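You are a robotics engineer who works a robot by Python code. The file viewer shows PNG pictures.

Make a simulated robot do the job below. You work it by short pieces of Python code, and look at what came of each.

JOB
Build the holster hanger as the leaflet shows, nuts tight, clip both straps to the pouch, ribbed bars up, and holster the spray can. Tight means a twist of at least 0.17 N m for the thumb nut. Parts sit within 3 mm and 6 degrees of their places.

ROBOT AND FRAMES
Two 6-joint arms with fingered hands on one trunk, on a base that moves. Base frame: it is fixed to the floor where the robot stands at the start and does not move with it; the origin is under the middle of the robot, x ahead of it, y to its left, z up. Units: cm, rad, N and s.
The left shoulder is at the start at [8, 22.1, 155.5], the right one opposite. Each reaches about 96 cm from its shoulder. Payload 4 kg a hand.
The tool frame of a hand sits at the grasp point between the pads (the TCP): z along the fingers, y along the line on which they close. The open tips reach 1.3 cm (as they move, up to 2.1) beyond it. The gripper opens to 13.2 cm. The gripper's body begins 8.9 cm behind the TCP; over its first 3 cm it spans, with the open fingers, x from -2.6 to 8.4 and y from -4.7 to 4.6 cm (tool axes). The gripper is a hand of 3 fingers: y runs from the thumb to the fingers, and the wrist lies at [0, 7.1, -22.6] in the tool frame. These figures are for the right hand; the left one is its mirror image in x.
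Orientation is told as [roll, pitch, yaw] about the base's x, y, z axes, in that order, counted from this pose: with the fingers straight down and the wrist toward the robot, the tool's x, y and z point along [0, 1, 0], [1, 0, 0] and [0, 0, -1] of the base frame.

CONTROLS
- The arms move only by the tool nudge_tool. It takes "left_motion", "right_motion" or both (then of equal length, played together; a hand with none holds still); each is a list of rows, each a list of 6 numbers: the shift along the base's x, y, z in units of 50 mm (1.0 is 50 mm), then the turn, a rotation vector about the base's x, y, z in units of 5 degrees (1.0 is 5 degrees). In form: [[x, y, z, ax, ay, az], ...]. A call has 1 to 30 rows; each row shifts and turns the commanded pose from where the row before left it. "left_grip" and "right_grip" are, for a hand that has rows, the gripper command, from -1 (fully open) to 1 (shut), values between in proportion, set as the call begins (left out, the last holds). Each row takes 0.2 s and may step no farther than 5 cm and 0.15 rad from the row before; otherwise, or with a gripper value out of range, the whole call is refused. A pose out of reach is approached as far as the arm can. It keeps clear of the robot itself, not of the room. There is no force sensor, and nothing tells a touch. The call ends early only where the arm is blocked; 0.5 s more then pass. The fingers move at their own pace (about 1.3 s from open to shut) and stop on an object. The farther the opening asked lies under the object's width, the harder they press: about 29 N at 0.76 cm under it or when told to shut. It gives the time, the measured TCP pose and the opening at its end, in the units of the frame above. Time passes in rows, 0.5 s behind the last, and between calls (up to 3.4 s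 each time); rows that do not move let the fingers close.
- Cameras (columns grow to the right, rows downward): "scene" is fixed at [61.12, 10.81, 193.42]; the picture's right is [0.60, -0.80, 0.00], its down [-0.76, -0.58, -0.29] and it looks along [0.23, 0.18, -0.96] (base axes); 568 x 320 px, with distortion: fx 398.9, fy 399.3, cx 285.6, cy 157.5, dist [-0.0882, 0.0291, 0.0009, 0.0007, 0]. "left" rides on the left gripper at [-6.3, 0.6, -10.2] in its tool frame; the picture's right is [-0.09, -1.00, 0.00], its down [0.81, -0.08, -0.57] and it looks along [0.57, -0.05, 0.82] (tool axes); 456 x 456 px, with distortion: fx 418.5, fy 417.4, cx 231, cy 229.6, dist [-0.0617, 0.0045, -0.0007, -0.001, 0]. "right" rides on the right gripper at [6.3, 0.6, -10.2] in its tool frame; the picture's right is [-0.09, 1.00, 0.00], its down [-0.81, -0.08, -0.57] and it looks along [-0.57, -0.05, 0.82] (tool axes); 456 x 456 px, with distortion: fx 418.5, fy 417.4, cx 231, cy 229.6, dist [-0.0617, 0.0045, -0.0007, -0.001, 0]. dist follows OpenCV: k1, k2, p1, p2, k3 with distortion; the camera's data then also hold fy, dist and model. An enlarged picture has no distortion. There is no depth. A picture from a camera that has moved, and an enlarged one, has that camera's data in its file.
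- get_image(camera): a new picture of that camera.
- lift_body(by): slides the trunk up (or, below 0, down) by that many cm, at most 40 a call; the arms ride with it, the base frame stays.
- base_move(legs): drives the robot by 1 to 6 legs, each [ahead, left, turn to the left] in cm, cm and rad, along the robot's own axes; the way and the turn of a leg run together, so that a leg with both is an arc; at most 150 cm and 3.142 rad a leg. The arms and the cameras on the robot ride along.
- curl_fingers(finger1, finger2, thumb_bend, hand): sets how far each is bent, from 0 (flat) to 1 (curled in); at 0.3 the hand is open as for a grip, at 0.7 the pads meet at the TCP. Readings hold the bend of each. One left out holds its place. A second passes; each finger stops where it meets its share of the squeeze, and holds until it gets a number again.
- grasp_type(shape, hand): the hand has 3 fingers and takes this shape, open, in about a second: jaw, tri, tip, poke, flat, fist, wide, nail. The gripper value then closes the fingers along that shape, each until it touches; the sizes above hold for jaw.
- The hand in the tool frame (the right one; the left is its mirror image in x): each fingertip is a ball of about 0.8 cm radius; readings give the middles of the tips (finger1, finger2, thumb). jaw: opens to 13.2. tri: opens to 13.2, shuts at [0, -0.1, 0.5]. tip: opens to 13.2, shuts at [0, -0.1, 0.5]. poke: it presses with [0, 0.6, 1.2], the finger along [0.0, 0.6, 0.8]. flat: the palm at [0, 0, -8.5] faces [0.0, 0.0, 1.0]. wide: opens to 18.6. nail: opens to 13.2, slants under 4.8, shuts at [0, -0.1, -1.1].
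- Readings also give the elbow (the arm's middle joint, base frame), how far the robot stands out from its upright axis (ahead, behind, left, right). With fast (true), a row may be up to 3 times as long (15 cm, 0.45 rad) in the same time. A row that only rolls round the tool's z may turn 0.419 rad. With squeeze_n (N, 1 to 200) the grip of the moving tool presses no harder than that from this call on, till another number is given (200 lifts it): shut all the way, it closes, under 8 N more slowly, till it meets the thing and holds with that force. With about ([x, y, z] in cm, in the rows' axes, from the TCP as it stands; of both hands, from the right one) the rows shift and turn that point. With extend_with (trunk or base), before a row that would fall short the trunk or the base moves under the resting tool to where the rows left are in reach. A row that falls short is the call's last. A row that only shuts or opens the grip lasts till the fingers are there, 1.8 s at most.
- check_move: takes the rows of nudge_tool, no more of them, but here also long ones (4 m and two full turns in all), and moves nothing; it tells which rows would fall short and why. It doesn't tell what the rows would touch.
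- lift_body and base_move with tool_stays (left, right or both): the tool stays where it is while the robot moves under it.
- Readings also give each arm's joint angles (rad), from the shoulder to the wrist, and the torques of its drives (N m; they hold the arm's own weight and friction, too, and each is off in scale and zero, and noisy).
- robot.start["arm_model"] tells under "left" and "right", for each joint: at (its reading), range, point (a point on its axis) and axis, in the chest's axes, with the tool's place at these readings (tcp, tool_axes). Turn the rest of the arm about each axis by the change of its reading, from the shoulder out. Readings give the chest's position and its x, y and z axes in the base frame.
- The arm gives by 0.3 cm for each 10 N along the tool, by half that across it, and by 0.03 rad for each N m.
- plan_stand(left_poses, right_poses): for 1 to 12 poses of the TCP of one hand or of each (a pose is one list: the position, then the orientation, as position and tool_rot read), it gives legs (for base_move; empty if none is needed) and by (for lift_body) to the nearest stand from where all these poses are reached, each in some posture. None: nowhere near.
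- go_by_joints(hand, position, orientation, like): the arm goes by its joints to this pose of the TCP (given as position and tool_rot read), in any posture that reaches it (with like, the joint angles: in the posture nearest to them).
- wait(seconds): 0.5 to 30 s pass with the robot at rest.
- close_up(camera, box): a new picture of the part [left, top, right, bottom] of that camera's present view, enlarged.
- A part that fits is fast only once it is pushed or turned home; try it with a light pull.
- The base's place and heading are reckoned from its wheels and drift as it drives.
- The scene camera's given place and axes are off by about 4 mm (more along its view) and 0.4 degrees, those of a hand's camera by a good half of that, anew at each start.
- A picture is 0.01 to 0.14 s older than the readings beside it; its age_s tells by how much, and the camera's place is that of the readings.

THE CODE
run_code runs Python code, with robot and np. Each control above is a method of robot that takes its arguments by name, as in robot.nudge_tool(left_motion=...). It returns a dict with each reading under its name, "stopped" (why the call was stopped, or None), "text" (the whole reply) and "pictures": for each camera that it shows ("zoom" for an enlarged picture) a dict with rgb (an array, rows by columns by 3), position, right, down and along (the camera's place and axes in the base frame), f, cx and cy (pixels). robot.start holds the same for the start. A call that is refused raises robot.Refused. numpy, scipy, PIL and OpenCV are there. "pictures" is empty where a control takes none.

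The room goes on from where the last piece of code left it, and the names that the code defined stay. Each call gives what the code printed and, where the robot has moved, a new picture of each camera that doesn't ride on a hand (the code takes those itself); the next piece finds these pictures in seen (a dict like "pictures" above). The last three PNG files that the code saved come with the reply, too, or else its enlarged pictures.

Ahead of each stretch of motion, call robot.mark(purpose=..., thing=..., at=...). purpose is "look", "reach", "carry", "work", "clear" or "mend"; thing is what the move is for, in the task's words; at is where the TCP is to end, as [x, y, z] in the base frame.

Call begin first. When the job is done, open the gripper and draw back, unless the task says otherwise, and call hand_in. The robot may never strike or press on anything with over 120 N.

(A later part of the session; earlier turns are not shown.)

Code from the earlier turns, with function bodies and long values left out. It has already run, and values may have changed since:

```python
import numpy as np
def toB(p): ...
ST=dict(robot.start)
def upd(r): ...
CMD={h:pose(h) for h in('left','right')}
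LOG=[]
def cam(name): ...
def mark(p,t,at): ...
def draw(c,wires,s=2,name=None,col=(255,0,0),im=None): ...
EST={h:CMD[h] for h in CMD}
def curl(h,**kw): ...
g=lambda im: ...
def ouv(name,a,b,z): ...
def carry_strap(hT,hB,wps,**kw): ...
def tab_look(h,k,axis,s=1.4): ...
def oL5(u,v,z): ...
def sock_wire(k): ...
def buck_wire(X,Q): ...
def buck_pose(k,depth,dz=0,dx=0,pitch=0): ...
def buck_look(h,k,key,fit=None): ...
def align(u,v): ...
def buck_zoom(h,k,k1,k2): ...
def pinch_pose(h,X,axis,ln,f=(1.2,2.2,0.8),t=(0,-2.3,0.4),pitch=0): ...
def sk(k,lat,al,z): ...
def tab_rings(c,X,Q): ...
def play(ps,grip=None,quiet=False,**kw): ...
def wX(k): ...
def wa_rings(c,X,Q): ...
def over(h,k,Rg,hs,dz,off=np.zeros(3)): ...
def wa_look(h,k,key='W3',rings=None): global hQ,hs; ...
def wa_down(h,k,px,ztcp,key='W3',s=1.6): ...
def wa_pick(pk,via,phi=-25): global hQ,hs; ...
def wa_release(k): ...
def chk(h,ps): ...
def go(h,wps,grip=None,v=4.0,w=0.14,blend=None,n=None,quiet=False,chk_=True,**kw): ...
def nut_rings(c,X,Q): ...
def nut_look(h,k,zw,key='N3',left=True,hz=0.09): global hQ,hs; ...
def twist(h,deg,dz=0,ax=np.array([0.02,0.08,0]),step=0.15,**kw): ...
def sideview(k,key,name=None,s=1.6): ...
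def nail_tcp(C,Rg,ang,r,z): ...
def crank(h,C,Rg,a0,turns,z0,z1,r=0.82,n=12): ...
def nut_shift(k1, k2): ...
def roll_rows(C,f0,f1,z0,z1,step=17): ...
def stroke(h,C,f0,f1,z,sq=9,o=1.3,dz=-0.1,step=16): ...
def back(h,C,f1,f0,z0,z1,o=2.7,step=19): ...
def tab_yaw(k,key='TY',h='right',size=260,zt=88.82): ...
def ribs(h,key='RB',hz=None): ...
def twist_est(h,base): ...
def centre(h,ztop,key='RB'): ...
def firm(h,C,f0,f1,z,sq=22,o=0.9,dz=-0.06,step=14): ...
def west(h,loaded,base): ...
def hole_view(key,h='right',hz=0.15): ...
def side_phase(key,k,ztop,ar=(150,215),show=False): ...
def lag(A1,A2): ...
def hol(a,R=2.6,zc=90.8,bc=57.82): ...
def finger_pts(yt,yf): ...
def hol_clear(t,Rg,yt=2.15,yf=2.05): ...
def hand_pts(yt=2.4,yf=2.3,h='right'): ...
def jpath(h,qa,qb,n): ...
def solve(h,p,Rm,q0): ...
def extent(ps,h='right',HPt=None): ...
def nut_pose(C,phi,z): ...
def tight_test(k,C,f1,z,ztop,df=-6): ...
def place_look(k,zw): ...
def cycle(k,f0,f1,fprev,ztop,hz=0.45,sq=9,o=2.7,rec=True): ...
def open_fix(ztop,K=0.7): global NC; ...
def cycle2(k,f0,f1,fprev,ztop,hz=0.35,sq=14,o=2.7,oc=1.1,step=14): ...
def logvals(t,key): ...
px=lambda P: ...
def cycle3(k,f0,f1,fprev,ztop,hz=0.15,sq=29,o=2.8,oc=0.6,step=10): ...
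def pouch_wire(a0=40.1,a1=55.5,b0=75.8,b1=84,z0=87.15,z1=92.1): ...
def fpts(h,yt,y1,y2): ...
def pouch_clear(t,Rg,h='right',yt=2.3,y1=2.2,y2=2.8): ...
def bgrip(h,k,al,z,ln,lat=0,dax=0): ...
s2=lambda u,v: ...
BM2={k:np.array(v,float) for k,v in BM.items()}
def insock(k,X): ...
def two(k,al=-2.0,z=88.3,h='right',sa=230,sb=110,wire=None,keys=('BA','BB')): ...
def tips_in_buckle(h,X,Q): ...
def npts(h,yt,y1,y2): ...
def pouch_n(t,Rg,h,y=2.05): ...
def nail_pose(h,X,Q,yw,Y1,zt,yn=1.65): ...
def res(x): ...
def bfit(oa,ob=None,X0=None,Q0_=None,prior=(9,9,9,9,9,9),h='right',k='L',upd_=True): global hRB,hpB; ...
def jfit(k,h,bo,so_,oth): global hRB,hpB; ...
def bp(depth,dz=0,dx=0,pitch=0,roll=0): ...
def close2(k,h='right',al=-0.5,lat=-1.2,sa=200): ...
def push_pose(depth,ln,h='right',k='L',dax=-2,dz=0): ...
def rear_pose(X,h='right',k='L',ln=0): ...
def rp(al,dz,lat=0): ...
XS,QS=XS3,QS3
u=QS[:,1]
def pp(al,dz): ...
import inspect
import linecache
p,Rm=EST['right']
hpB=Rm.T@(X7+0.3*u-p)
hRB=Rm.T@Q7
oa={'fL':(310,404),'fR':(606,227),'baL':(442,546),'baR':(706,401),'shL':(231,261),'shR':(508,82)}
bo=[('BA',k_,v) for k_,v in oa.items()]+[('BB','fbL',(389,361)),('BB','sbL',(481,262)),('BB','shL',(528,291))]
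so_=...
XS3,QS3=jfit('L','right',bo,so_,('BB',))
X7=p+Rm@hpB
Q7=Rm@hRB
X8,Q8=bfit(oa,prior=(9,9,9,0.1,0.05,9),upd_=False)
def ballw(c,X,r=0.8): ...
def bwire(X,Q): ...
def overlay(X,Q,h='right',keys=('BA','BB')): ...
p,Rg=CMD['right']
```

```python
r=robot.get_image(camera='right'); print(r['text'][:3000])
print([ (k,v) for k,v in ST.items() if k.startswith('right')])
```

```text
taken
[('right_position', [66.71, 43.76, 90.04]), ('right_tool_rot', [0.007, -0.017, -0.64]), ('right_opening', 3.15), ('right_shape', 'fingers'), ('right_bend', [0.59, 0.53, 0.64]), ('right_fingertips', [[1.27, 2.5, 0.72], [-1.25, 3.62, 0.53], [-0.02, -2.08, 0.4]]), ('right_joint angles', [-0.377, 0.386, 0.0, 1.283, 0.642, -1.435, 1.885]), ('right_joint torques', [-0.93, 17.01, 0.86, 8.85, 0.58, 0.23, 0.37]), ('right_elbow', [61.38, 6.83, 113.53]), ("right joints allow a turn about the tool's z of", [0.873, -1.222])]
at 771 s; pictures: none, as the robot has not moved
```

```python
for t in LOG[-4:]: print(t[:1500]); print('=====')
r=upd(robot.wait(seconds=0.5)); print(ST['right_bend'],ST['right_fingertips'])
```

```text
time_s: 764.8
left_position: [53.27, 47.59, 98.44]
left_tool_rot: [-0.002, 0.806, -2.562]
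left_opening: 13.14
left_shape: jaw
left_bend: [0.3, 0.3, 0.3]
left_fingertips: [[-1.14, 7.42, 0.51], [1.14, 7.36, 0.41], [0.01, -7.47, 0.5]]
left_joint angles: [0.031, -0.417, 0.0, 2.046, 1.223, -0.356, 1.915]
left_joint torques: [-0.33, 3.6, -3.2, 9.23, 0.55, 0.35, 0.03]
left_elbow: [14.63, 8.54, 110.96]
right_position: [67.46, 45.41, 90.11]
right_tool_rot: [0.0, -0.023, -0.592]
right_opening: 2.97
right_shape: fingers
right_bend: [0.61, 0.53, 0.62]
right_fingertips: [[1.24, 2.21, 0.6], [-1.25, 3.62, 0.53], [0.03, -2.09, 0.27]]
right_joint angles: [-0.372, 0.464, 0.0, 1.161, 0.651, -1.44, 1.824]
right_joint torques: [-1.38, 21.62, 0.16, 10.22, 0.39, 1.22, 0.05]
right_elbow: [62.21, 9.07, 115.06]
right joints allow a turn about the tool's z of: [1.047, -1.571]
trunk travel left (down, up): [-71.9, 12.1]
robot x, y, heading: [33.86, -2.71, 0.887]
stands out: [67.3, 29.0, 29.6, 31.3]
chest position: [33.92, -2.12, 146.65]
chest axes: [[0.6333, 0.7739, -0.0014], [-0.7739, 0.6333, -0.0006], [0.0005, 0.0014, 1.0]]
=====
time_s: 767.0
left_position: [53.29, 47.59, 98.43]
left_tool_rot: [-0.002, 0.806, -2.562]
left_opening: 13.14
left_shape: jaw
left_bend: [0.3, 0.3, 0.3]
left_fingertips: [[-1.14, 7.42, 0.51], [1.14, 7.36, 0.41], [0.01, -7.47, 0.5]]
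left_joint angles: [0.031, -0.417, 0.0, 2.046, 1.223, -0.358, 1.915]
left_joint torques: [-0.94, 3.62, -2.98, 9.15, 0.52, 0.39, 0.0]
left_elbow: [14.63, 8.54, 110.96]
right_position: [66.83, 43.89, 90.38]
right_tool_rot: [0.004, -0.013, -0.64]
right_opening: 4.03
right_shape: fingers
right_bend: [0.59, 0.53, 0.59]
right_fingertips: [[1.17, 2.73, 0.51], [-1.25, 3.62, 0.53], [0.0, -2.74, 0.43]]
right_joint angles: [-0.374, 0.396, 0.0, 1.274, 0.648, -1.44, 1.885]
right_joint torques: [-2.04, 17.23, 0.04, 9.23, 0.57, 0.21, 0.5]
right_elbow: [61.45, 7.04, 113.58]
right joints allow a turn about the tool's z of: [0.873, -1.222]
trunk travel left (down, up): [-71.9, 12.1]
robot x, y, heading: [33.86, -2.71, 0.887]
stands out: [65.6, 29.0, 29.5, 31.3]
chest position: [33.95, -2.11, 146.65]
chest axes: [[0.6333, 0.7739, -0.0016], [-0.7739, 0.6333, -0.0004], [0.0007, 0.0015, 1.0]]
=====
time_s: 769.9
left_position: [53.33, 47.57, 98.43]
left_tool_rot: [-0.003, 0.806, -2.562]
left_opening: 13.14
left_shape: jaw
left_bend: [0.3, 0.3, 0.3]
left_fingertips: [[-1.14, 7.42, 0.51], [1.14, 7.36, 0.41], [0.01, -7.47, 0.5]]
left_joint angles: [0.031, -0.417, 0.0, 2.046, 1.223, -0.358, 1.915]
left_joint torques: [-0.5, 3.39, -3.0, 9.28, 0.57, 0.28, -0.01]
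left_elbow: [14.63, 8.54, 110.96]
right_position: [67.02, 44.42, 89.84]
right_tool_rot: [0.002, -0.016, -0.64]
right_opening: 2.48
right_shape: fingers
right_bend: [0.63, 0.53, 0.65]
right_fingertips: [[1.2, 2.0, 0.5], [-1.25, 3.62, 0.53], [-0.01, -1.7, 0.37]]
right_joint angles: [-0.374, 0.415, 0.0, 1.229, 0.648, -1.422, 1.873]
right_joint torques: [-2.93, 19.89, 0.35, 9.9, 1.12, 1.18, 0.11]
right_elbow: [61.74, 7.34, 114.11]
right joints allow a turn about the tool's z of: [0.873, -5.061]
trunk travel left (down, up): [-71.9, 12.1]
robot x, y, heading: [33.86, -2.71, 0.887]
stands out: [66.2, 29.0, 29.5, 31.4]
chest position: [34.12, -2.26, 146.62]
chest axes: [[0.6335, 0.7738, -0.0015], [-0.7738, 0.6335, -0.0001], [0.0009, 0.0012, 1.0]]
=====
time_s: 771.3
left_position: [53.28, 47.62, 98.42]
left_tool_rot: [-0.002, 0.806, -2.562]
left_opening: 13.14
left_shape: jaw
left_bend: [0.3, 0.3, 0.3]
left_fingertips: [[-1.14, 7.42, 0.51], [1.14, 7.36, 0.41], [0.01, -7.47, 0.5]]
left_joint angles: [0.031, -0.417, 0.0, 2.046, 1.223, -0.358, 1.915]
left_joint torques: [-0.18, 2.93, -3.18, 9.13, 0.59, 0.45, 0.02]
left_elbow: [14.63, 8.54, 110.96]
right_position: [66.71, 43.76, 90.04]
right_tool_rot: [0.007, -0.017, -0.64]
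right_opening: 3.15
right_shape: fingers
right_bend: [0.59, 0.53, 0.64]
right_fingertips: [[1.27, 2.5, 0.72], [-1.25, 3.62, 0.53], [-0.02, -2.08, 0.4]]
right_joint angles: [-0.377, 0.386, 0.0, 1.283, 0.642, -1.435, 1.885]
right_joint torques: [-0.93, 17.01, 0.86, 8.85, 0.58, 0.23, 0.37]
right_elbow: [61.38, 6.83, 113.53]
right joints allow a turn about the tool's z of: [0.873, -1.222]
trunk travel left (down, up): [-71.9, 12.1]
robot x, y, heading: [33.86, -2.7, 0.887]
stands out: [65.3, 29.0, 29.6, 31.3]
chest position: [33.94, -2.23, 146.65]
chest axes: [[0.6332, 0.774, -0.0017], [-0.774, 0.6332, -0.0005], [0.0007, 0.0017, 1.0]]
=====
[0.62, 0.53, 0.64] [[1.15, 2.1, 0.57], [-1.25, 3.62, 0.53], [0.0, -1.9, 0.51]]
at 772 s; pictures: scene
```

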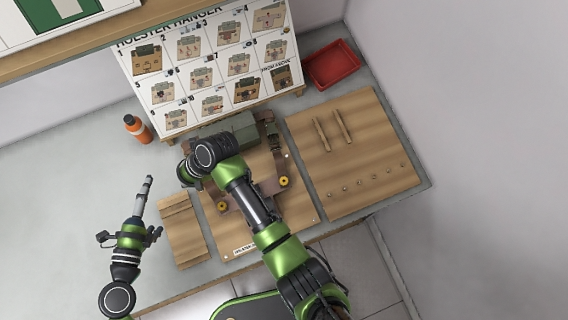

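```python
for i in range(3):
    r=upd(robot.wait(seconds=0.5)); print(ST['right_bend'],ST['right_fingertips'],ST['right_joint torques'])
two('L',al=-2.6,z=89.5,sa=330,sb=140)
```

```text
[0.62, 0.53, 0.64] [[1.15, 2.1, 0.57], [-1.25, 3.62, 0.53], [0.0, -1.9, 0.51]] [-1.47, 17.34, 0.67, 9.08, 0.57, 0.26, 0.45]
[0.62, 0.53, 0.64] [[1.15, 2.1, 0.57], [-1.25, 3.62, 0.53], [0.0, -1.9, 0.51]] [-1.21, 18.27, 0.82, 8.79, 0.63, 0.32, 0.44]
[0.62, 0.53, 0.64] [[1.15, 2.1, 0.57], [-1.25, 3.62, 0.53], [0.0, -1.9, 0.51]] [-2.0, 17.98, -0.16, 9.47, 0.64, 0.37, 0.4]
[[1.15, 2.1, 0.57], [-1.25, 3.62, 0.53], [0.0, -1.9, 0.51]] [-2.0, 17.98, -0.16, 9.47, 0.64, 0.37, 0.4]
at 773 s; pictures: scene, a.png, b.png
```

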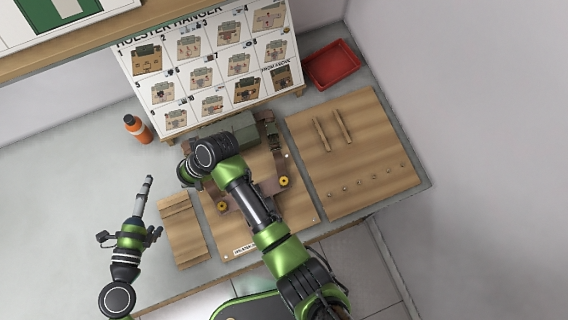

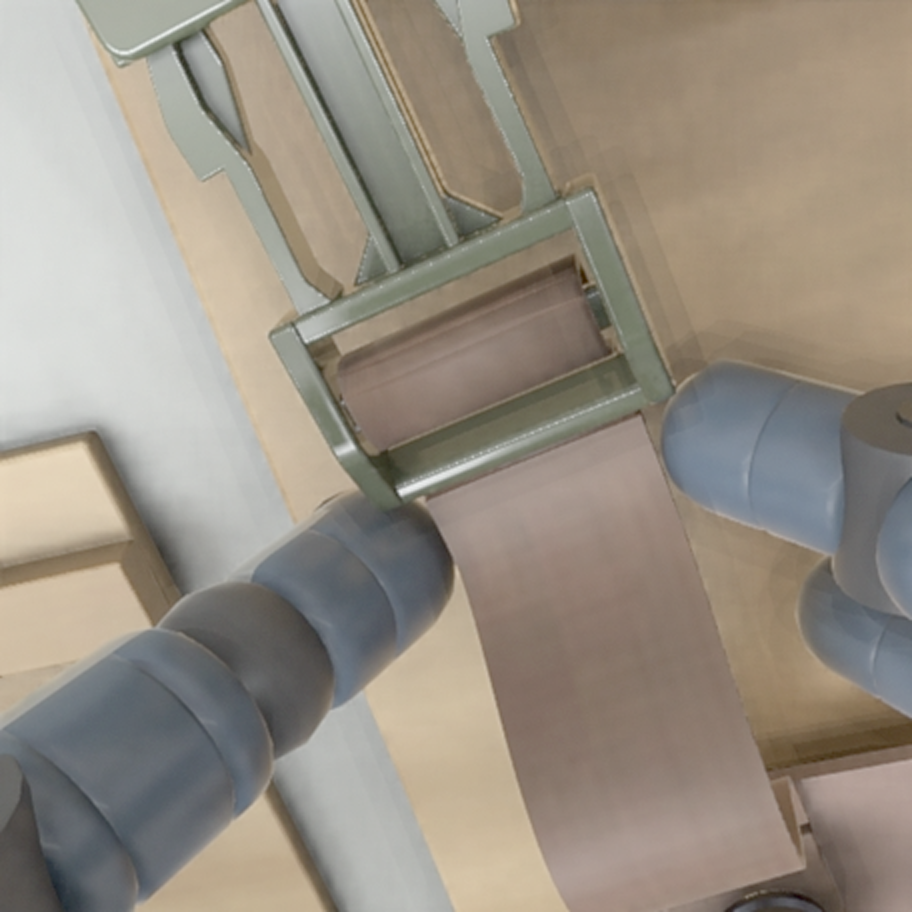

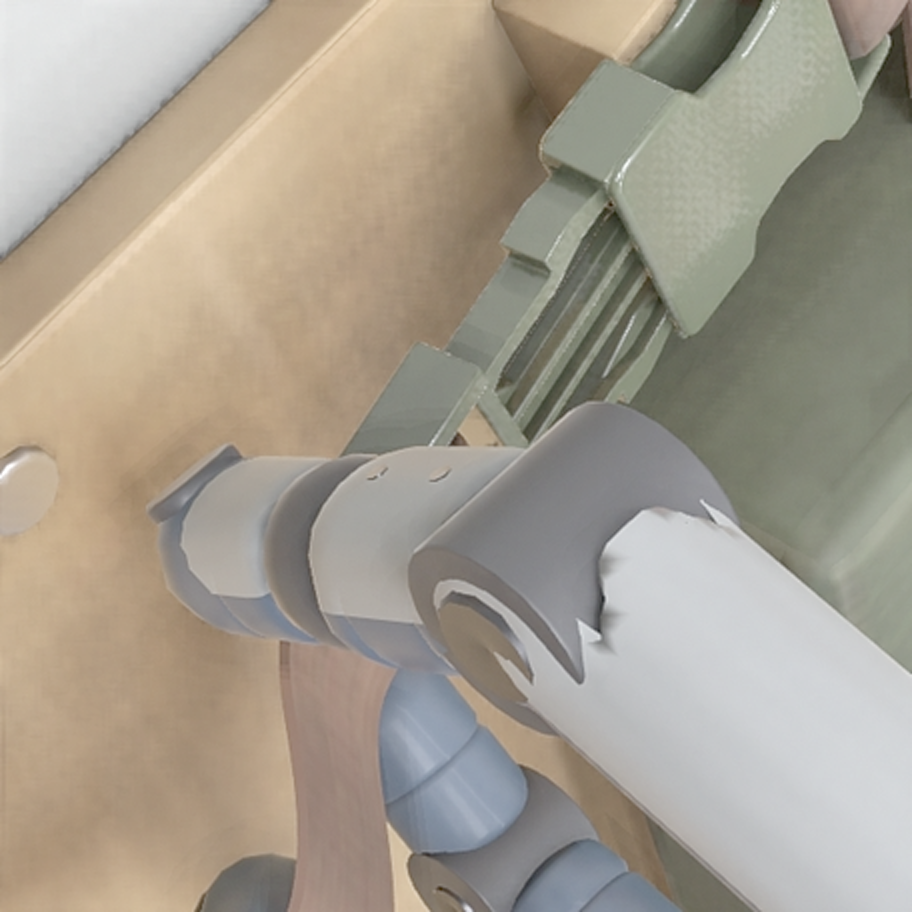

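```python
p,Rm=EST['right']; hpB=Rm.T@(XS+QS@[0,-2.5,0.1]-p); hRB=Rm.T@QS
oa={'fL':(270,335),'fR':(596,190),'baL':(390,511),'baR':(676,394),'shL':(201,180),'shR':(517,27)}
bo=[('BA',k_,v) for k_,v in oa.items()]+[('BB','fbL',(416,340)),('BB','fL',(484,373)),('BB','sbL',(502,243)),('BB','shL',(548,269))]
so_=[('BA','cL',(126,59)),('BB','cR',(690,335)),('BB','cL',(613,187)),('BB','mL',(576,171)),('BB','wL',(644,73))]
XS3,QS3=jfit('L','right',bo,so_,('BB',)); X7=p+Rm@hpB; Q7=Rm@hRB
X8,Q8=bfit(oa,prior=(9,9,9,0.1,0.05,9),upd_=False)
print(((X7+Q7@[0,-2.15,0]-XS3)@QS3).round(2),((X8+Q8@[0,-2.15,0]-XS3)@QS3).round(2))
print(((p+np.array(ST['right_fingertips'])@Rm.T-XS3)@QS3).round(2).tolist(),toB(XS3),toB(p))
overlay(X7,Q7)
```

```text
res [ 1.4 -0.  -0.6 -1.1 -3.5  0.9  0.6 -0.1  0.4  1.8  1.1 -1.4  0.2  1.6 -3.4 -0.6  2.5  1.6  0.2 -2.3  0.5  0.4 -0.1  2.3 -2.4 -2.4  0.9 -1.8  2.1  1.6] socket shift [-0.03  0.13 -0.11] cam off [2.1 4.6]
tip mid [-0.07  0.67  0.09] tipL [-1.11  0.66  0.07] tipR [0.98 0.67 0.1 ] front [-0.06 -2.51  0.26] pitch,roll,yaw [-3.1 -0.8  0.1]
[[2.04, -3.04, -0.21], [2.73, -5.8, -0.32], [-2.12, -2.88, -0.16]]
pos [36.978 74.027 89.658] rot deg [-1.672 -2.943 10.641] res [ 1.6 -0.2 -0.8 -0.1 -2.8 -0.7  1.1  0.3  0.1  1.9  0.5 -1.1]
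front [-0.05 -2.37 89.66] tips [-0.07  0.81 89.55] pitch,roll,yaw [-1.9 -2.8  0.6]
[[2.02, -3.06, -0.26], [2.7, -5.82, -0.33], [-2.14, -2.89, -0.06]]
[-0.06 -4.66  0.35] [-0.05 -4.65  0.34]
[[1.98, -5.56, 0.22], [2.68, -8.31, 0.26], [-2.18, -5.4, 0.2]] [36.578 76.495 89.388] [37.287 70.528 90.131]
at 773 s; pictures: a.png, b.png
```

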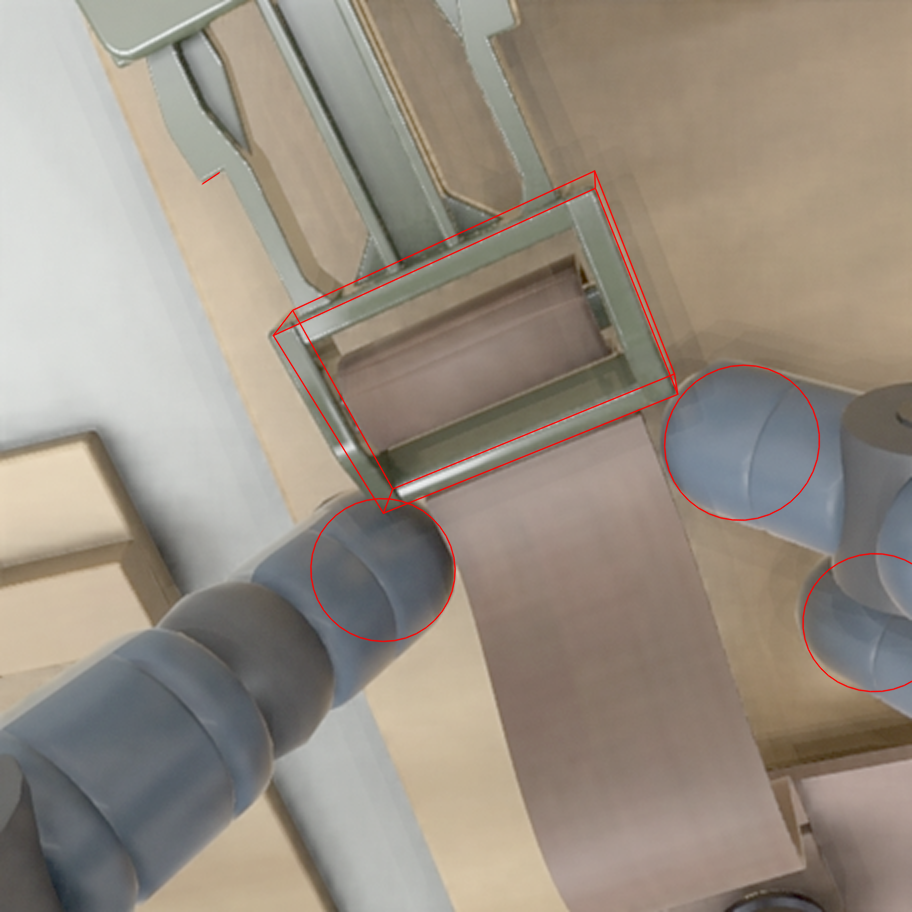

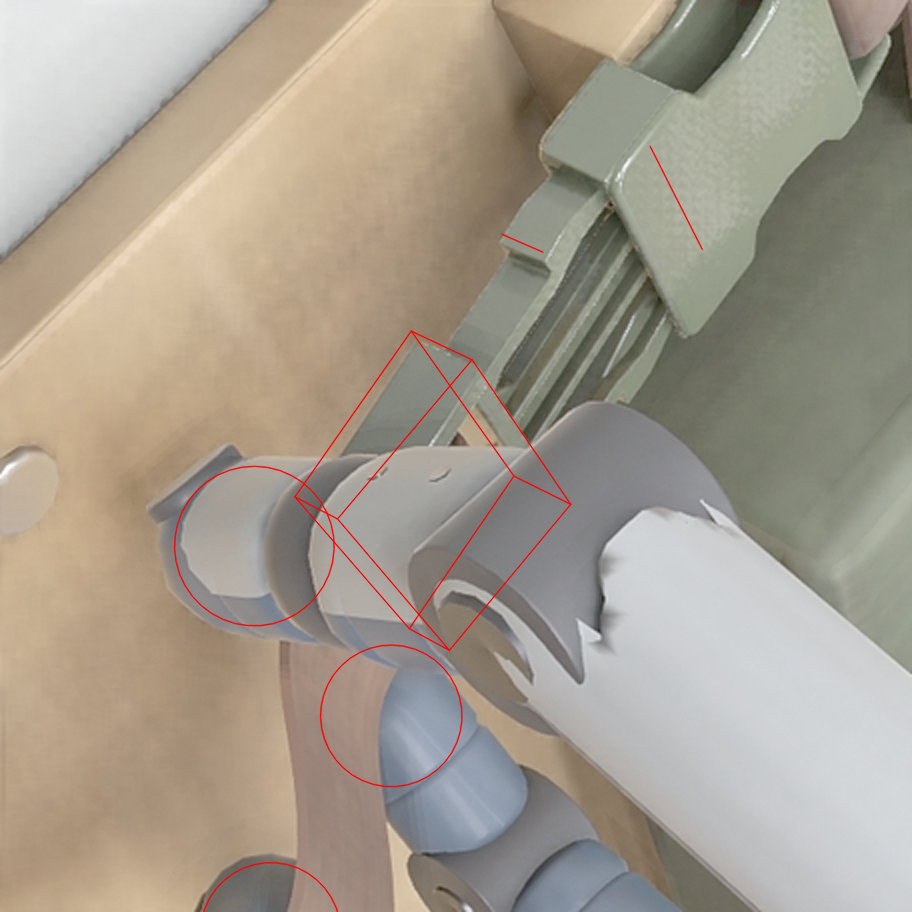

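```python
mark('work','left buckle',rp(-2.5,0)[0])
curl('right',finger1=0.625,thumb_bend=0.63)
T=np.array(ST['right_fingertips']); f_=T[0]*[-1,1,1]; t_=T[2]
XS,QS=XS3,QS3; u=QS[:,1]
def vp(al,dz,lat=-0.03,f=f_,t=t_): return pinch_pose('right',XS+QS@np.array([lat,al,dz]),100.1,0,f=f,t=t)
print(toB(vp(-5.45,0.37)[0]),toB(CMD['right'][0]),np.linalg.norm(T[0]-T[2])/2)
```

```text
open 2.73 bend [0.62, 0.53, 0.64] tips [[1.21, 2.12, 0.49], [-1.25, 3.62, 0.53], [-0.01, -2.0, 0.57]]
[37.416 70.541 90.292] [37.287 70.528 90.131] 2.148790357387151
at 774 s; pictures: scene
```

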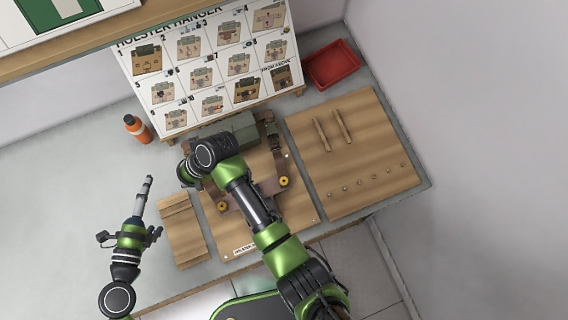

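```python
base_t=np.array(ST['right_joint torques'])
go('right',[vp(-5.5,0.37),vp(-5.1,0.35),vp(-4.25,0.15)],v=0.3,blend=0)
two('L',al=-2.0,z=89.5,sa=330,sb=140)
print(west('right',ST['right_joint torques'],base_t),ST['right_bend'])
```

```text
sim right rows 5 worst 0.00 margin 0.56 jump 0.05 q [-0.354  0.448  0.     1.171  0.692 -1.428  1.824]
right at [37.207 71.728 90.089] phi -6.5 miss [0.037 0.031 0.082] (cam-tcp [ 0.003  0.174 -0.172] ) rot [ 0.003 -0.    -0.003] open 3.1 chest 146.65
[[1.18, 2.31, 0.55], [-1.25, 3.62, 0.53], [-0.04, -2.22, 0.66]] [-1.38, 19.04, 0.42, 9.5, 0.6, 0.48, 0.37]
[ 1.05  0.38 -1.64 -0.03 -0.02 -0.05] [0.61, 0.53, 0.65]
at 776 s; pictures: scene, a.png, b.png
```

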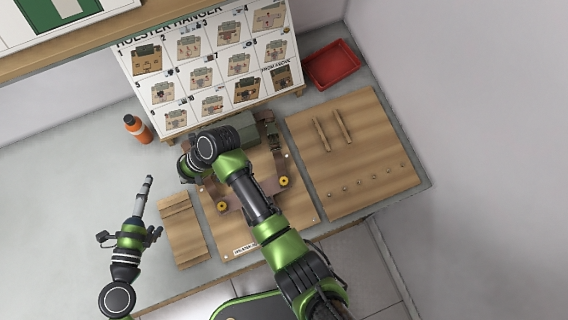

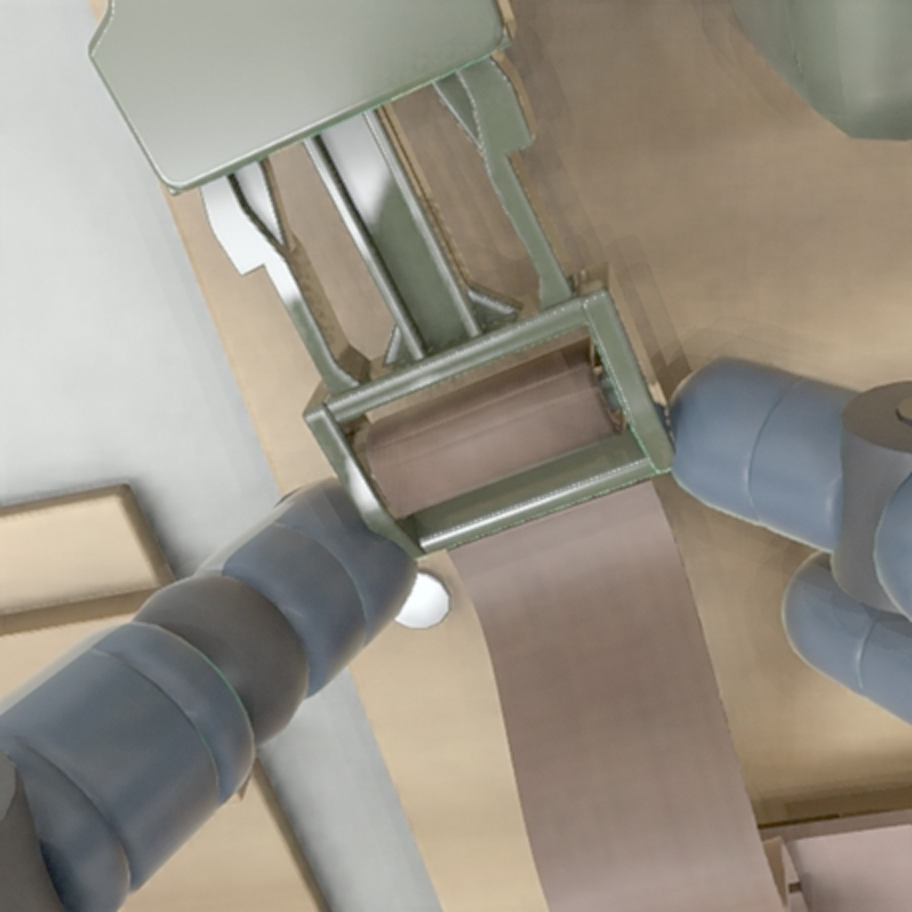

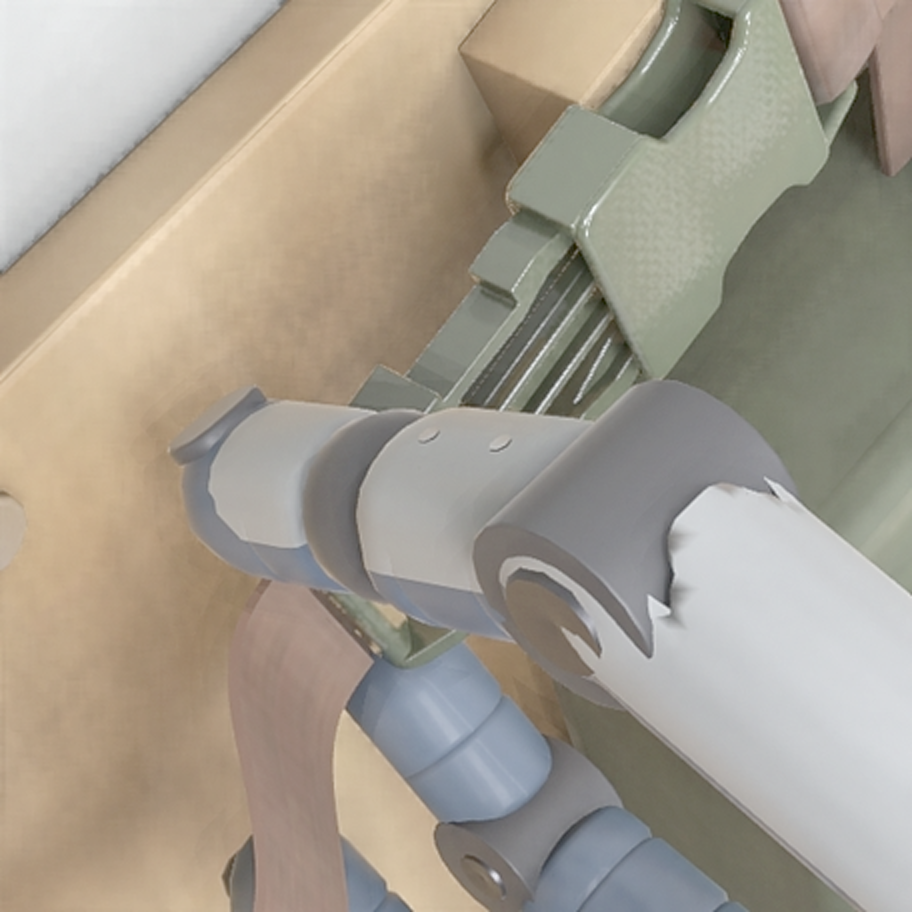

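```python
p,Rm=EST['right']; hpB=Rm.T@(XS+QS@[0,-2.2,0.1]-p); hRB=Rm.T@QS
oa={'fL':(304,416),'fR':(606,288),'baL':(414,560),'baR':(674,468),'shL':(241,275),'shR':(531,144)}
bo=[('BA',k_,v) for k_,v in oa.items()]+[('BB','fbL',(381,364)),('BB','sbL',(470,274)),('BB','shL',(512,298)),('BB','baR',(404,669))]
so_=[('BA','cL',(176,189)),('BA','cR',(506,40)),('BB','cR',(657,381)),('BB','cL',(579,232)),('BB','mL',(542,217)),('BB','wL',(609,121))]
XS3,QS3=jfit('L','right',bo,so_,('BB',)); X7=p+Rm@hpB; Q7=Rm@hRB
X8,Q8=bfit(oa,prior=(9,9,9,0.1,0.05,9),upd_=False)
print(((X7+Q7@[0,-2.15,0]-XS3)@QS3).round(2),((X8+Q8@[0,-2.15,0]-XS3)@QS3).round(2))
print(((p+np.array(ST['right_fingertips'])@Rm.T-XS3)@QS3).round(2).tolist(),toB(XS3),toB(p))
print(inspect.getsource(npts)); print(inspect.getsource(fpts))
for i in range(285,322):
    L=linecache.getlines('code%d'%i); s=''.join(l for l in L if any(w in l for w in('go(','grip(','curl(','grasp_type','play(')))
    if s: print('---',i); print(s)
```

```text
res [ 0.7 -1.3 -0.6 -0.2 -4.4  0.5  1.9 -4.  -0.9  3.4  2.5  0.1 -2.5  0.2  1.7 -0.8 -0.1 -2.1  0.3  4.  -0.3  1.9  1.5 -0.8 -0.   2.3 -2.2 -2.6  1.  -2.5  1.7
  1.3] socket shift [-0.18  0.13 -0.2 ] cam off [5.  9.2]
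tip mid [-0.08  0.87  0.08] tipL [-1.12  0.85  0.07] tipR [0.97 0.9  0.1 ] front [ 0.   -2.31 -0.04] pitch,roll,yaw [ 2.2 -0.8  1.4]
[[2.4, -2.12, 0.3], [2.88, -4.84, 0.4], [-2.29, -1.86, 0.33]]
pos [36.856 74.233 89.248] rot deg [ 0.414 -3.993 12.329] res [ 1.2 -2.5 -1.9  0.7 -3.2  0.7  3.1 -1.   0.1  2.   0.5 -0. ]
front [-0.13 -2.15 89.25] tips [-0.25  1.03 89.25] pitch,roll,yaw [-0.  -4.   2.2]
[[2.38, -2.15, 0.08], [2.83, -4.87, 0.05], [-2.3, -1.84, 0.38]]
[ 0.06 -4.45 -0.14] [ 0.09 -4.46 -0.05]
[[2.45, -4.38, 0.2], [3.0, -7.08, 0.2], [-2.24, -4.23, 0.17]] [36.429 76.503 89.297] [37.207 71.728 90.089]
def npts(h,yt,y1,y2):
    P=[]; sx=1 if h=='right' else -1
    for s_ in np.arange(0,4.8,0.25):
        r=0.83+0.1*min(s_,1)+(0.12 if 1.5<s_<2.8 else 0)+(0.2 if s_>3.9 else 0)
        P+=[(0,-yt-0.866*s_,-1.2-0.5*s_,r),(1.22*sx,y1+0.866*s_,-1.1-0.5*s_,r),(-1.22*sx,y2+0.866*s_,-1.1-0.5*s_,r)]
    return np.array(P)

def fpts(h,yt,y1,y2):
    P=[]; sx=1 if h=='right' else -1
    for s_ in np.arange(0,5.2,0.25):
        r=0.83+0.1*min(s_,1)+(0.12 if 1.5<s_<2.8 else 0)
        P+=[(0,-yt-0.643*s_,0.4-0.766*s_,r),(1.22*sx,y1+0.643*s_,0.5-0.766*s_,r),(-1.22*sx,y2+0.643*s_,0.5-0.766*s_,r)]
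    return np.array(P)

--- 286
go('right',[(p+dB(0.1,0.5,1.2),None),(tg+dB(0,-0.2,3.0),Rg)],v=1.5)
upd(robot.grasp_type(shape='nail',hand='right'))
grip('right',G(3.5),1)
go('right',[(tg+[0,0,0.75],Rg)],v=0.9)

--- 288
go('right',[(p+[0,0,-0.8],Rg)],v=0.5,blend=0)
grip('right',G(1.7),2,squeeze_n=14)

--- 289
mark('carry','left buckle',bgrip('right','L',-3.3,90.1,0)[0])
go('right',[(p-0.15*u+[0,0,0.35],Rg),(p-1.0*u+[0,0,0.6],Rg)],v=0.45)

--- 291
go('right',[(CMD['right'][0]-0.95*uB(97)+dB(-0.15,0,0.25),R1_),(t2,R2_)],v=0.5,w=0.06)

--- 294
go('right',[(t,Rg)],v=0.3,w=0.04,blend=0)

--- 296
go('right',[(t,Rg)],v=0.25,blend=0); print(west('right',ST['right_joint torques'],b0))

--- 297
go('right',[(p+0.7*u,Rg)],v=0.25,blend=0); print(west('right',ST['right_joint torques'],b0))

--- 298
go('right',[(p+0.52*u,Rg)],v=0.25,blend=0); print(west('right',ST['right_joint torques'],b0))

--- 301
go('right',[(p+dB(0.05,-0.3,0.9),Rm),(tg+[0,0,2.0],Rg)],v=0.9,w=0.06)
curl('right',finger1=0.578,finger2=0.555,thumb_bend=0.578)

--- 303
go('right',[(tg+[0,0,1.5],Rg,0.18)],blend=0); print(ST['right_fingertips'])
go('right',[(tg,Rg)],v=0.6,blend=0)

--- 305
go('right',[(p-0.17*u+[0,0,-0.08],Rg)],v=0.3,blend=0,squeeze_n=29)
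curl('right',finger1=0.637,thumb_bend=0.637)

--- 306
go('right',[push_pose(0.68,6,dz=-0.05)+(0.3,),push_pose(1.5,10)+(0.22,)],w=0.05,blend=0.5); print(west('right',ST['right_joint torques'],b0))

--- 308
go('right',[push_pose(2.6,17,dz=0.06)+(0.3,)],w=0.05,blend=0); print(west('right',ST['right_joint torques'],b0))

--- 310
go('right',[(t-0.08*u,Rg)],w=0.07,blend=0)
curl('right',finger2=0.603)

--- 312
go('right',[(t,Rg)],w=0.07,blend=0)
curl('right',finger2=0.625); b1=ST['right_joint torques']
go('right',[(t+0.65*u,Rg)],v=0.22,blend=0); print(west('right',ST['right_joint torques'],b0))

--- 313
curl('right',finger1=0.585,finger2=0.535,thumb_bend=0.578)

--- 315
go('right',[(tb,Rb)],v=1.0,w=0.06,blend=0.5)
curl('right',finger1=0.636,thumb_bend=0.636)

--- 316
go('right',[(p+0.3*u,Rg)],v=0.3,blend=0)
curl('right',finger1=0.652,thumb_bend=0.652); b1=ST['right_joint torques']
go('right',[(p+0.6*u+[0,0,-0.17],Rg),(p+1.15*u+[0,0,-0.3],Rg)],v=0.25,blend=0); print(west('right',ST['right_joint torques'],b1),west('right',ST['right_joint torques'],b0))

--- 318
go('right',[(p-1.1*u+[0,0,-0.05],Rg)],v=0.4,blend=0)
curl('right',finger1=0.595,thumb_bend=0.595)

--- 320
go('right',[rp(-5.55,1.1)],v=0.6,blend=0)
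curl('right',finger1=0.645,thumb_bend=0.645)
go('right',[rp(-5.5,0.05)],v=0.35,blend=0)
at 776 s; pictures: none, as the robot has not moved
```

```python
mark('mend','left buckle',vp(-5.6,0.95)[0])
p,Rg=CMD['right']
go('right',[(p-0.25*u+[0,0,0.42],Rg)],v=0.3,blend=0)
curl('right',finger1=0.605,thumb_bend=0.605)
def wp_(al,dz,lat=-0.03): return pinch_pose('right',XS+QS@np.array([lat,al,dz]),100.1,0,f=(-1.2,1.35,0.5),t=(0,-1.4,0.42))
print(pouch_clear(*wp_(-2.5,0.5),yt=1.4,y1=1.35,y2=3.6))
go('right',[wp_(-5.7,0.95)],v=0.6,w=0.06,blend=0)
two('L',al=-3.0,z=89.5,sa=330,sb=140)
```

```text
right at [37.237 71.493 90.515] phi -6.6 miss [-0.076  0.054  0.031] (cam-tcp [ 0.055  0.133 -0.141] ) rot [ 0.002 -0.001 -0.003] open 3.05 chest 146.65
open 3.86 bend [0.59, 0.53, 0.59] tips [[1.25, 2.53, 0.5], [-1.25, 3.62, 0.53], [-0.05, -2.61, 0.39]]
1.03
right at [37.45  70.302 90.809] phi -13.7 miss [-0.003  0.049  0.085] (cam-tcp [-0.003  0.153 -0.166] ) rot [ 0.001  0.003 -0.003] open 3.72 chest 146.65
[[1.25, 2.53, 0.5], [-1.25, 3.62, 0.53], [0.01, -2.6, 0.42]] [-1.91, 17.18, 0.12, 9.27, 0.54, 0.48, 0.55]
at 779 s; pictures: scene, a.png, b.png
```

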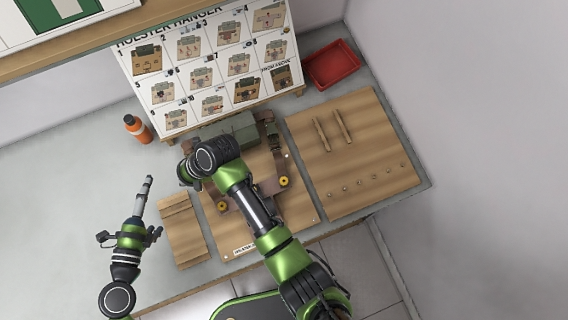

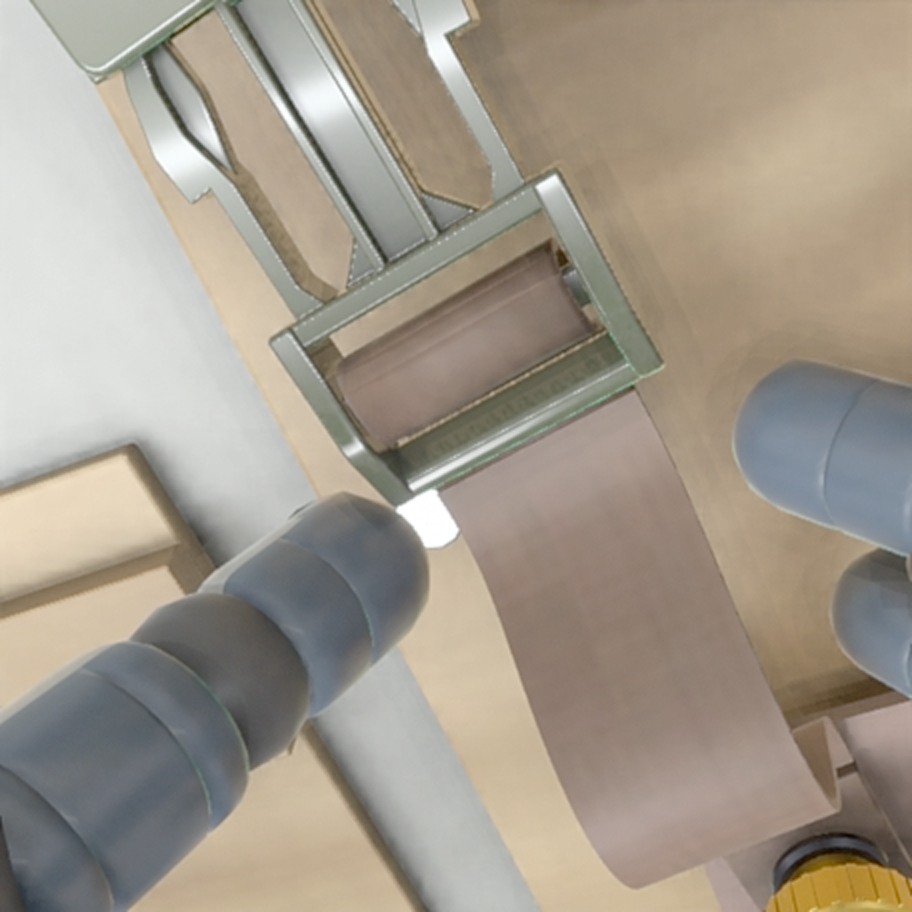

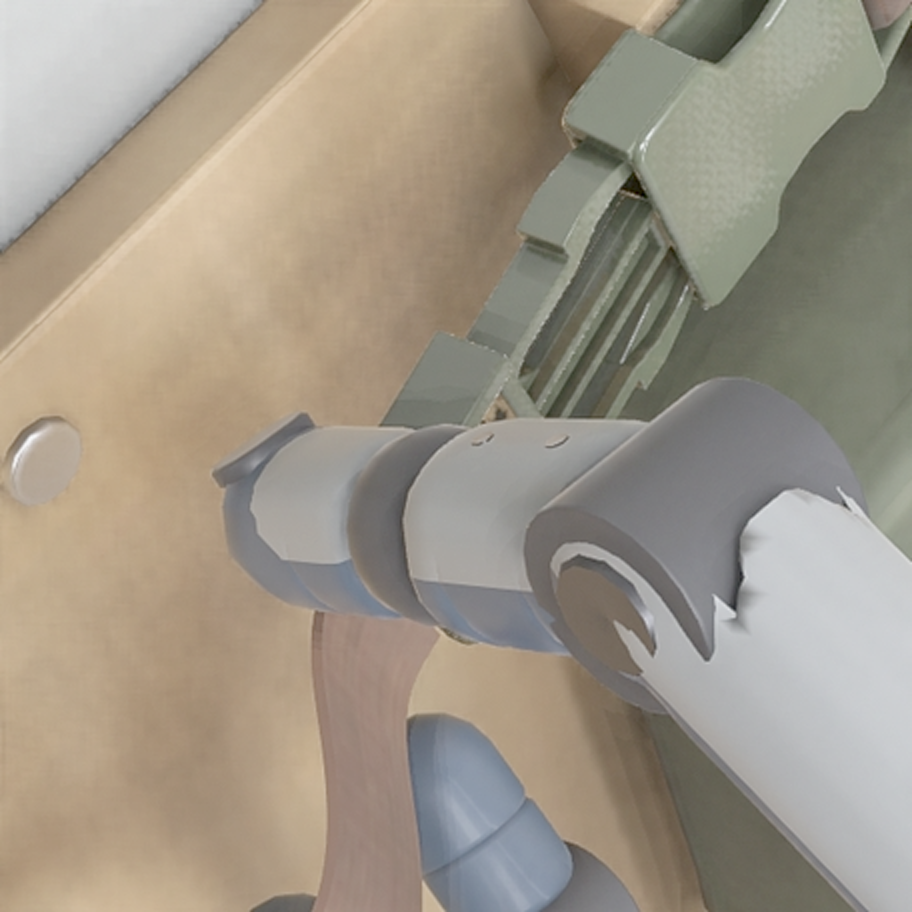

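```python
p,Rm=EST['right']; hpB=Rm.T@(XS+QS@[0,-2.6,0.1]-p); hRB=Rm.T@QS
oa={'fL':(269,341),'fR':(556,169),'baL':(396,508),'baR':(665,367),'shL':(190,202),'shR':(474,23)}
bo=[('BA',k_,v) for k_,v in oa.items()]+[('BB','fbL',(437,333)),('BB','fL',(508,358)),('BB','sbL',(518,231)),('BB','shL',(565,250))]
so_=[('BA','cL',(98,74)),('BB','cR',(712,305)),('BB','cL',(637,157)),('BB','mL',(600,141)),('BB','wL',(667,43))]
XS3,QS3=jfit('L','right',bo,so_,('BB',)); X7=p+Rm@hpB; Q7=Rm@hRB
X8,Q8=bfit(oa,prior=(9,9,9,0.1,0.05,9),upd_=False)
print(((X7+Q7@[0,-2.15,0]-XS3)@QS3).round(2),((X8+Q8@[0,-2.15,0]-XS3)@QS3).round(2))
print(((p+np.array(ST['right_fingertips'])@Rm.T-XS3)@QS3).round(2).tolist(),toB(XS3),toB(p))
```

```text
res [ 0.5  0.1  1.5 -0.5 -1.9  1.9 -0.6 -0.3  1.2  0.  -1.1 -1.3  0.2  0.2 -2.5  0.4  1.5  0.6  0.3 -0.9  0.6  0.3  0.4  2.5 -2.6 -2.5  0.6 -1.9  2.1  1.6] socket shift [-0.07  0.18 -0.04] cam off [-0.5  5.8]
tip mid [-0.06  0.45 -0.06] tipL [-1.1   0.46 -0.04] tipR [ 0.99  0.43 -0.08] front [-0.09 -2.71  0.36] pitch,roll,yaw [-7.5  1.2 -0.6]
[[2.72, -3.52, 0.18], [2.73, -6.22, -0.21], [-2.48, -2.61, 0.15]]
pos [36.943 73.883 89.816] rot deg [-5.396 -0.48   9.744] res [ 0.8  0.2  1.7  0.6 -1.3  0.2 -0.6 -0.3  0.7  0.3 -1.4 -0.9]
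front [-0.11 -2.51 89.82] tips [-0.09  0.66 89.52] pitch,roll,yaw [-5.4 -0.  -0.3]
[[2.72, -3.51, 0.23], [2.73, -6.22, -0.06], [-2.48, -2.61, 0.27]]
[-0.11 -4.84  0.62] [-0.11 -4.84  0.56]
[[2.6, -6.2, 0.92], [2.58, -8.93, 0.89], [-2.59, -5.25, 0.88]] [36.536 76.554 89.456] [37.45  70.302 90.809]
at 779 s; pictures: none, as the robot has not moved
```

```python
go('right',[wp_(-5.78,1.3,-0.06)],v=0.5,blend=0)
curl('right',finger1=0.672,thumb_bend=0.675)
mark('work','left buckle',wp_(-2.5,0.5)[0])
base_t=np.array(ST['right_joint torques'])
go('right',[wp_(-5.72,0.9,-0.03),wp_(-5.3,0.72,-0.02)],v=0.25,blend=0)
two('L',al=-2.6,z=89.5,sa=330,sb=140)
```

```text
right at [37.438 70.211 91.134] phi -13.6 miss [ 0.013  0.019 -0.04 ] (cam-tcp [-0.093  0.215  0.024] ) rot [ 0.003  0.002 -0.002] open 3.72 chest 146.65
open 1.46 bend [0.67, 0.53, 0.66] tips [[1.24, 1.41, 0.54], [-1.25, 3.62, 0.53], [0.05, -1.41, 0.43]]
right at [37.386 70.655 90.564] phi -13.6 miss [-0.009 -0.162  0.008] (cam-tcp [ 0.09   0.146 -0.14 ] ) rot [ 0.     0.003 -0.002] open 1.45 chest 146.65
[[1.24, 1.41, 0.54], [-1.25, 3.62, 0.53], [0.05, -1.41, 0.43]] [-0.87, 18.34, 0.55, 9.53, 0.4, 0.69, 0.33]
at 781 s; pictures: scene, a.png, b.png
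```

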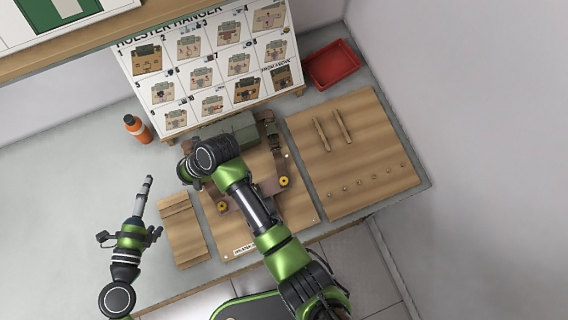

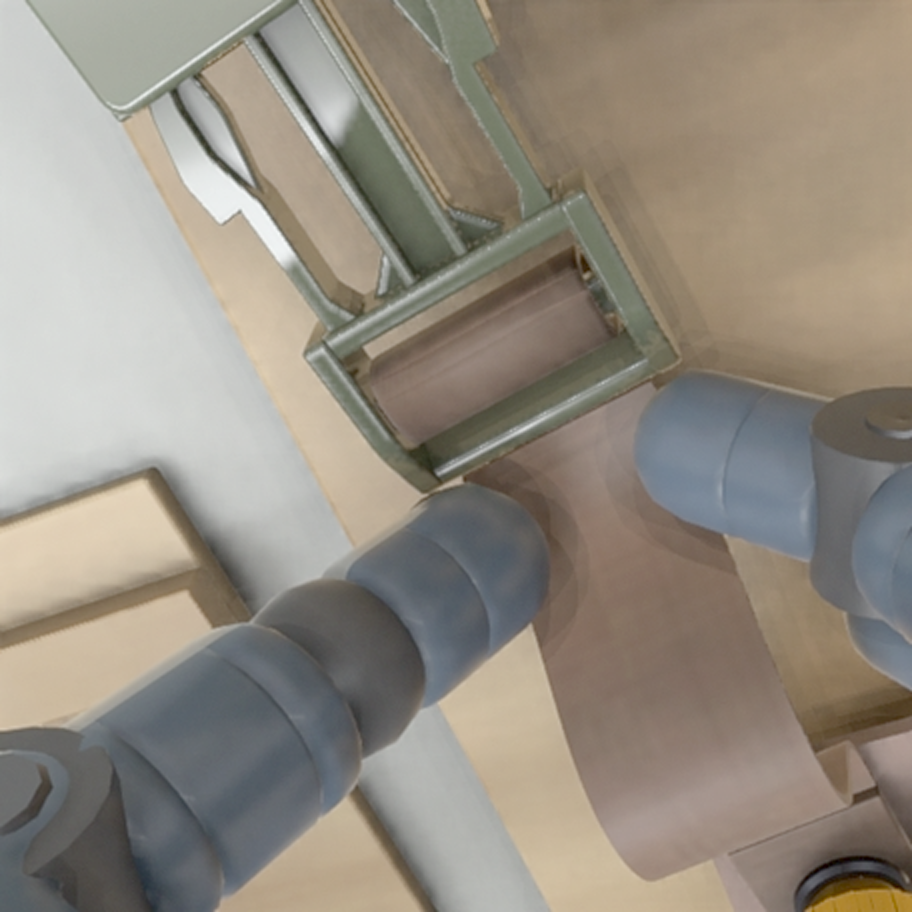

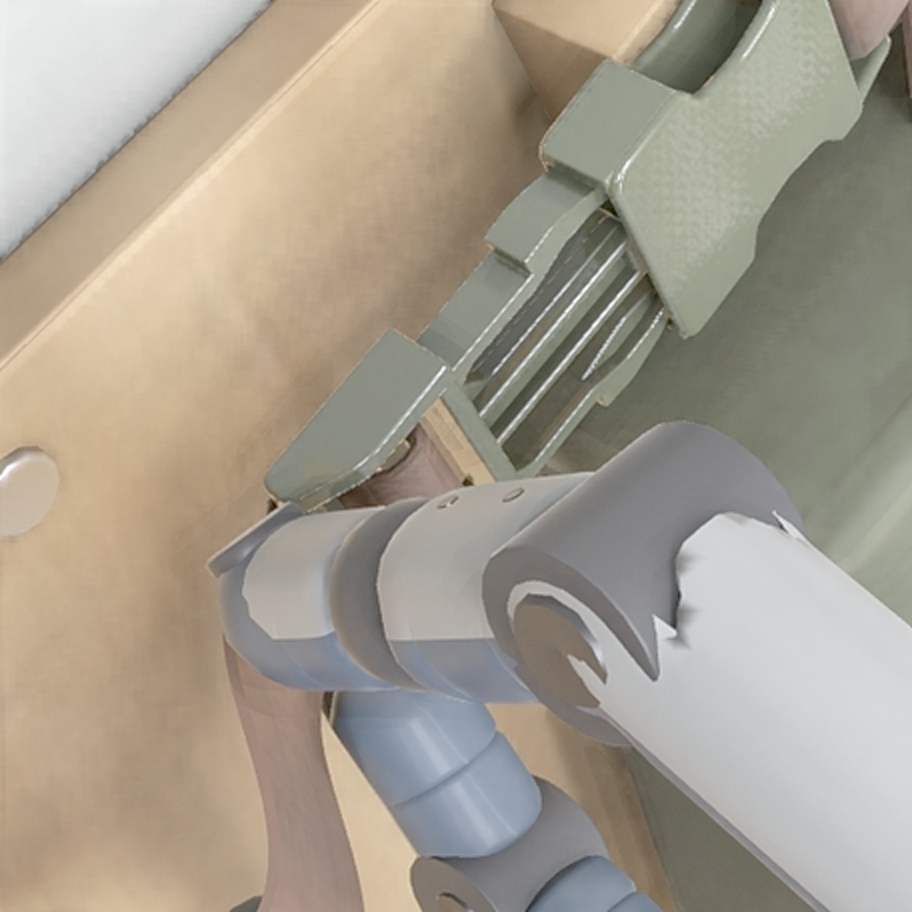

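```python
p,Rm=EST['right']; hpB=Rm.T@(XS+QS@[0,-2.5,-0.1]-p); hRB=Rm.T@QS
oa={'fL':(304,354),'fR':(582,190),'baL':(424,492),'baR':(682,360),'shL':(219,225),'shR':(497,49)}
bo=[('BA',k_,v) for k_,v in oa.items()]+[('BB','fbL',(391,327)),('BB','fL',(449,367)),('BB','sbL',(486,241)),('BB','shL',(530,270)),('BB','bbL',(260,487))]
so_=[('BA','cL',(119,114)),('BB','cR',(690,335)),('BB','cL',(613,187)),('BB','mL',(576,171)),('BB','wL',(644,73))]
XS3,QS3=jfit('L','right',bo,so_,('BB',)); X7=p+Rm@hpB; Q7=Rm@hRB
X8,Q8=bfit(oa,prior=(9,9,9,0.1,0.05,9),upd_=False)
print(((X7+Q7@[0,-2.15,0]-XS3)@QS3).round(2),((X8+Q8@[0,-2.15,0]-XS3)@QS3).round(2))
print(((p+np.array(ST['right_fingertips'])@Rm.T-XS3)@QS3).round(2).tolist(),toB(XS3),toB(p))
```

```text
res [-0.  -0.5  0.5 -0.9  0.2  2.5 -0.5  0.9  0.8 -0.5 -1.  -1.2 -0.1  2.2 -1.8  0.   2.9  1.1 -0.3 -2.  -1.4 -1.   0.9  0.5 -0.   2.8 -2.2 -2.7  1.  -2.1  2.
  1.5] socket shift [-0.18  0.24 -0.07] cam off [-0.6  9.5]
tip mid [-0.01  0.59  0.08] tipL [-1.05  0.59  0.07] tipR [1.04 0.58 0.1 ] front [-0.02 -2.59 -0.12] pitch,roll,yaw [ 3.8 -0.7 -0.3]
[[1.71, -2.82, 0.94], [2.74, -5.98, 1.17], [-1.35, -2.77, 1.02]]
pos [36.886 74.079 89.329] rot deg [ 6.18  -0.82   9.936] res [-0.1 -0.5  1.   0.1  0.2  0.4 -0.6  0.   0.1  0.2 -0.6 -0.1]
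front [-0.13 -2.3  89.33] tips [-0.12  0.86 89.67] pitch,roll,yaw [ 6.1 -1.3 -0.2]
[[1.72, -2.79, 1.0], [2.76, -5.94, 1.34], [-1.34, -2.75, 1.1]]
[-0.03 -4.73 -0.29] [-0.03 -4.71 -0.33]
[[1.67, -5.47, 0.63], [2.67, -8.64, 0.67], [-1.4, -5.41, 0.67]] [36.43  76.61  89.433] [37.386 70.655 90.564]
at 781 s; pictures: none, as the robot has not moved
```

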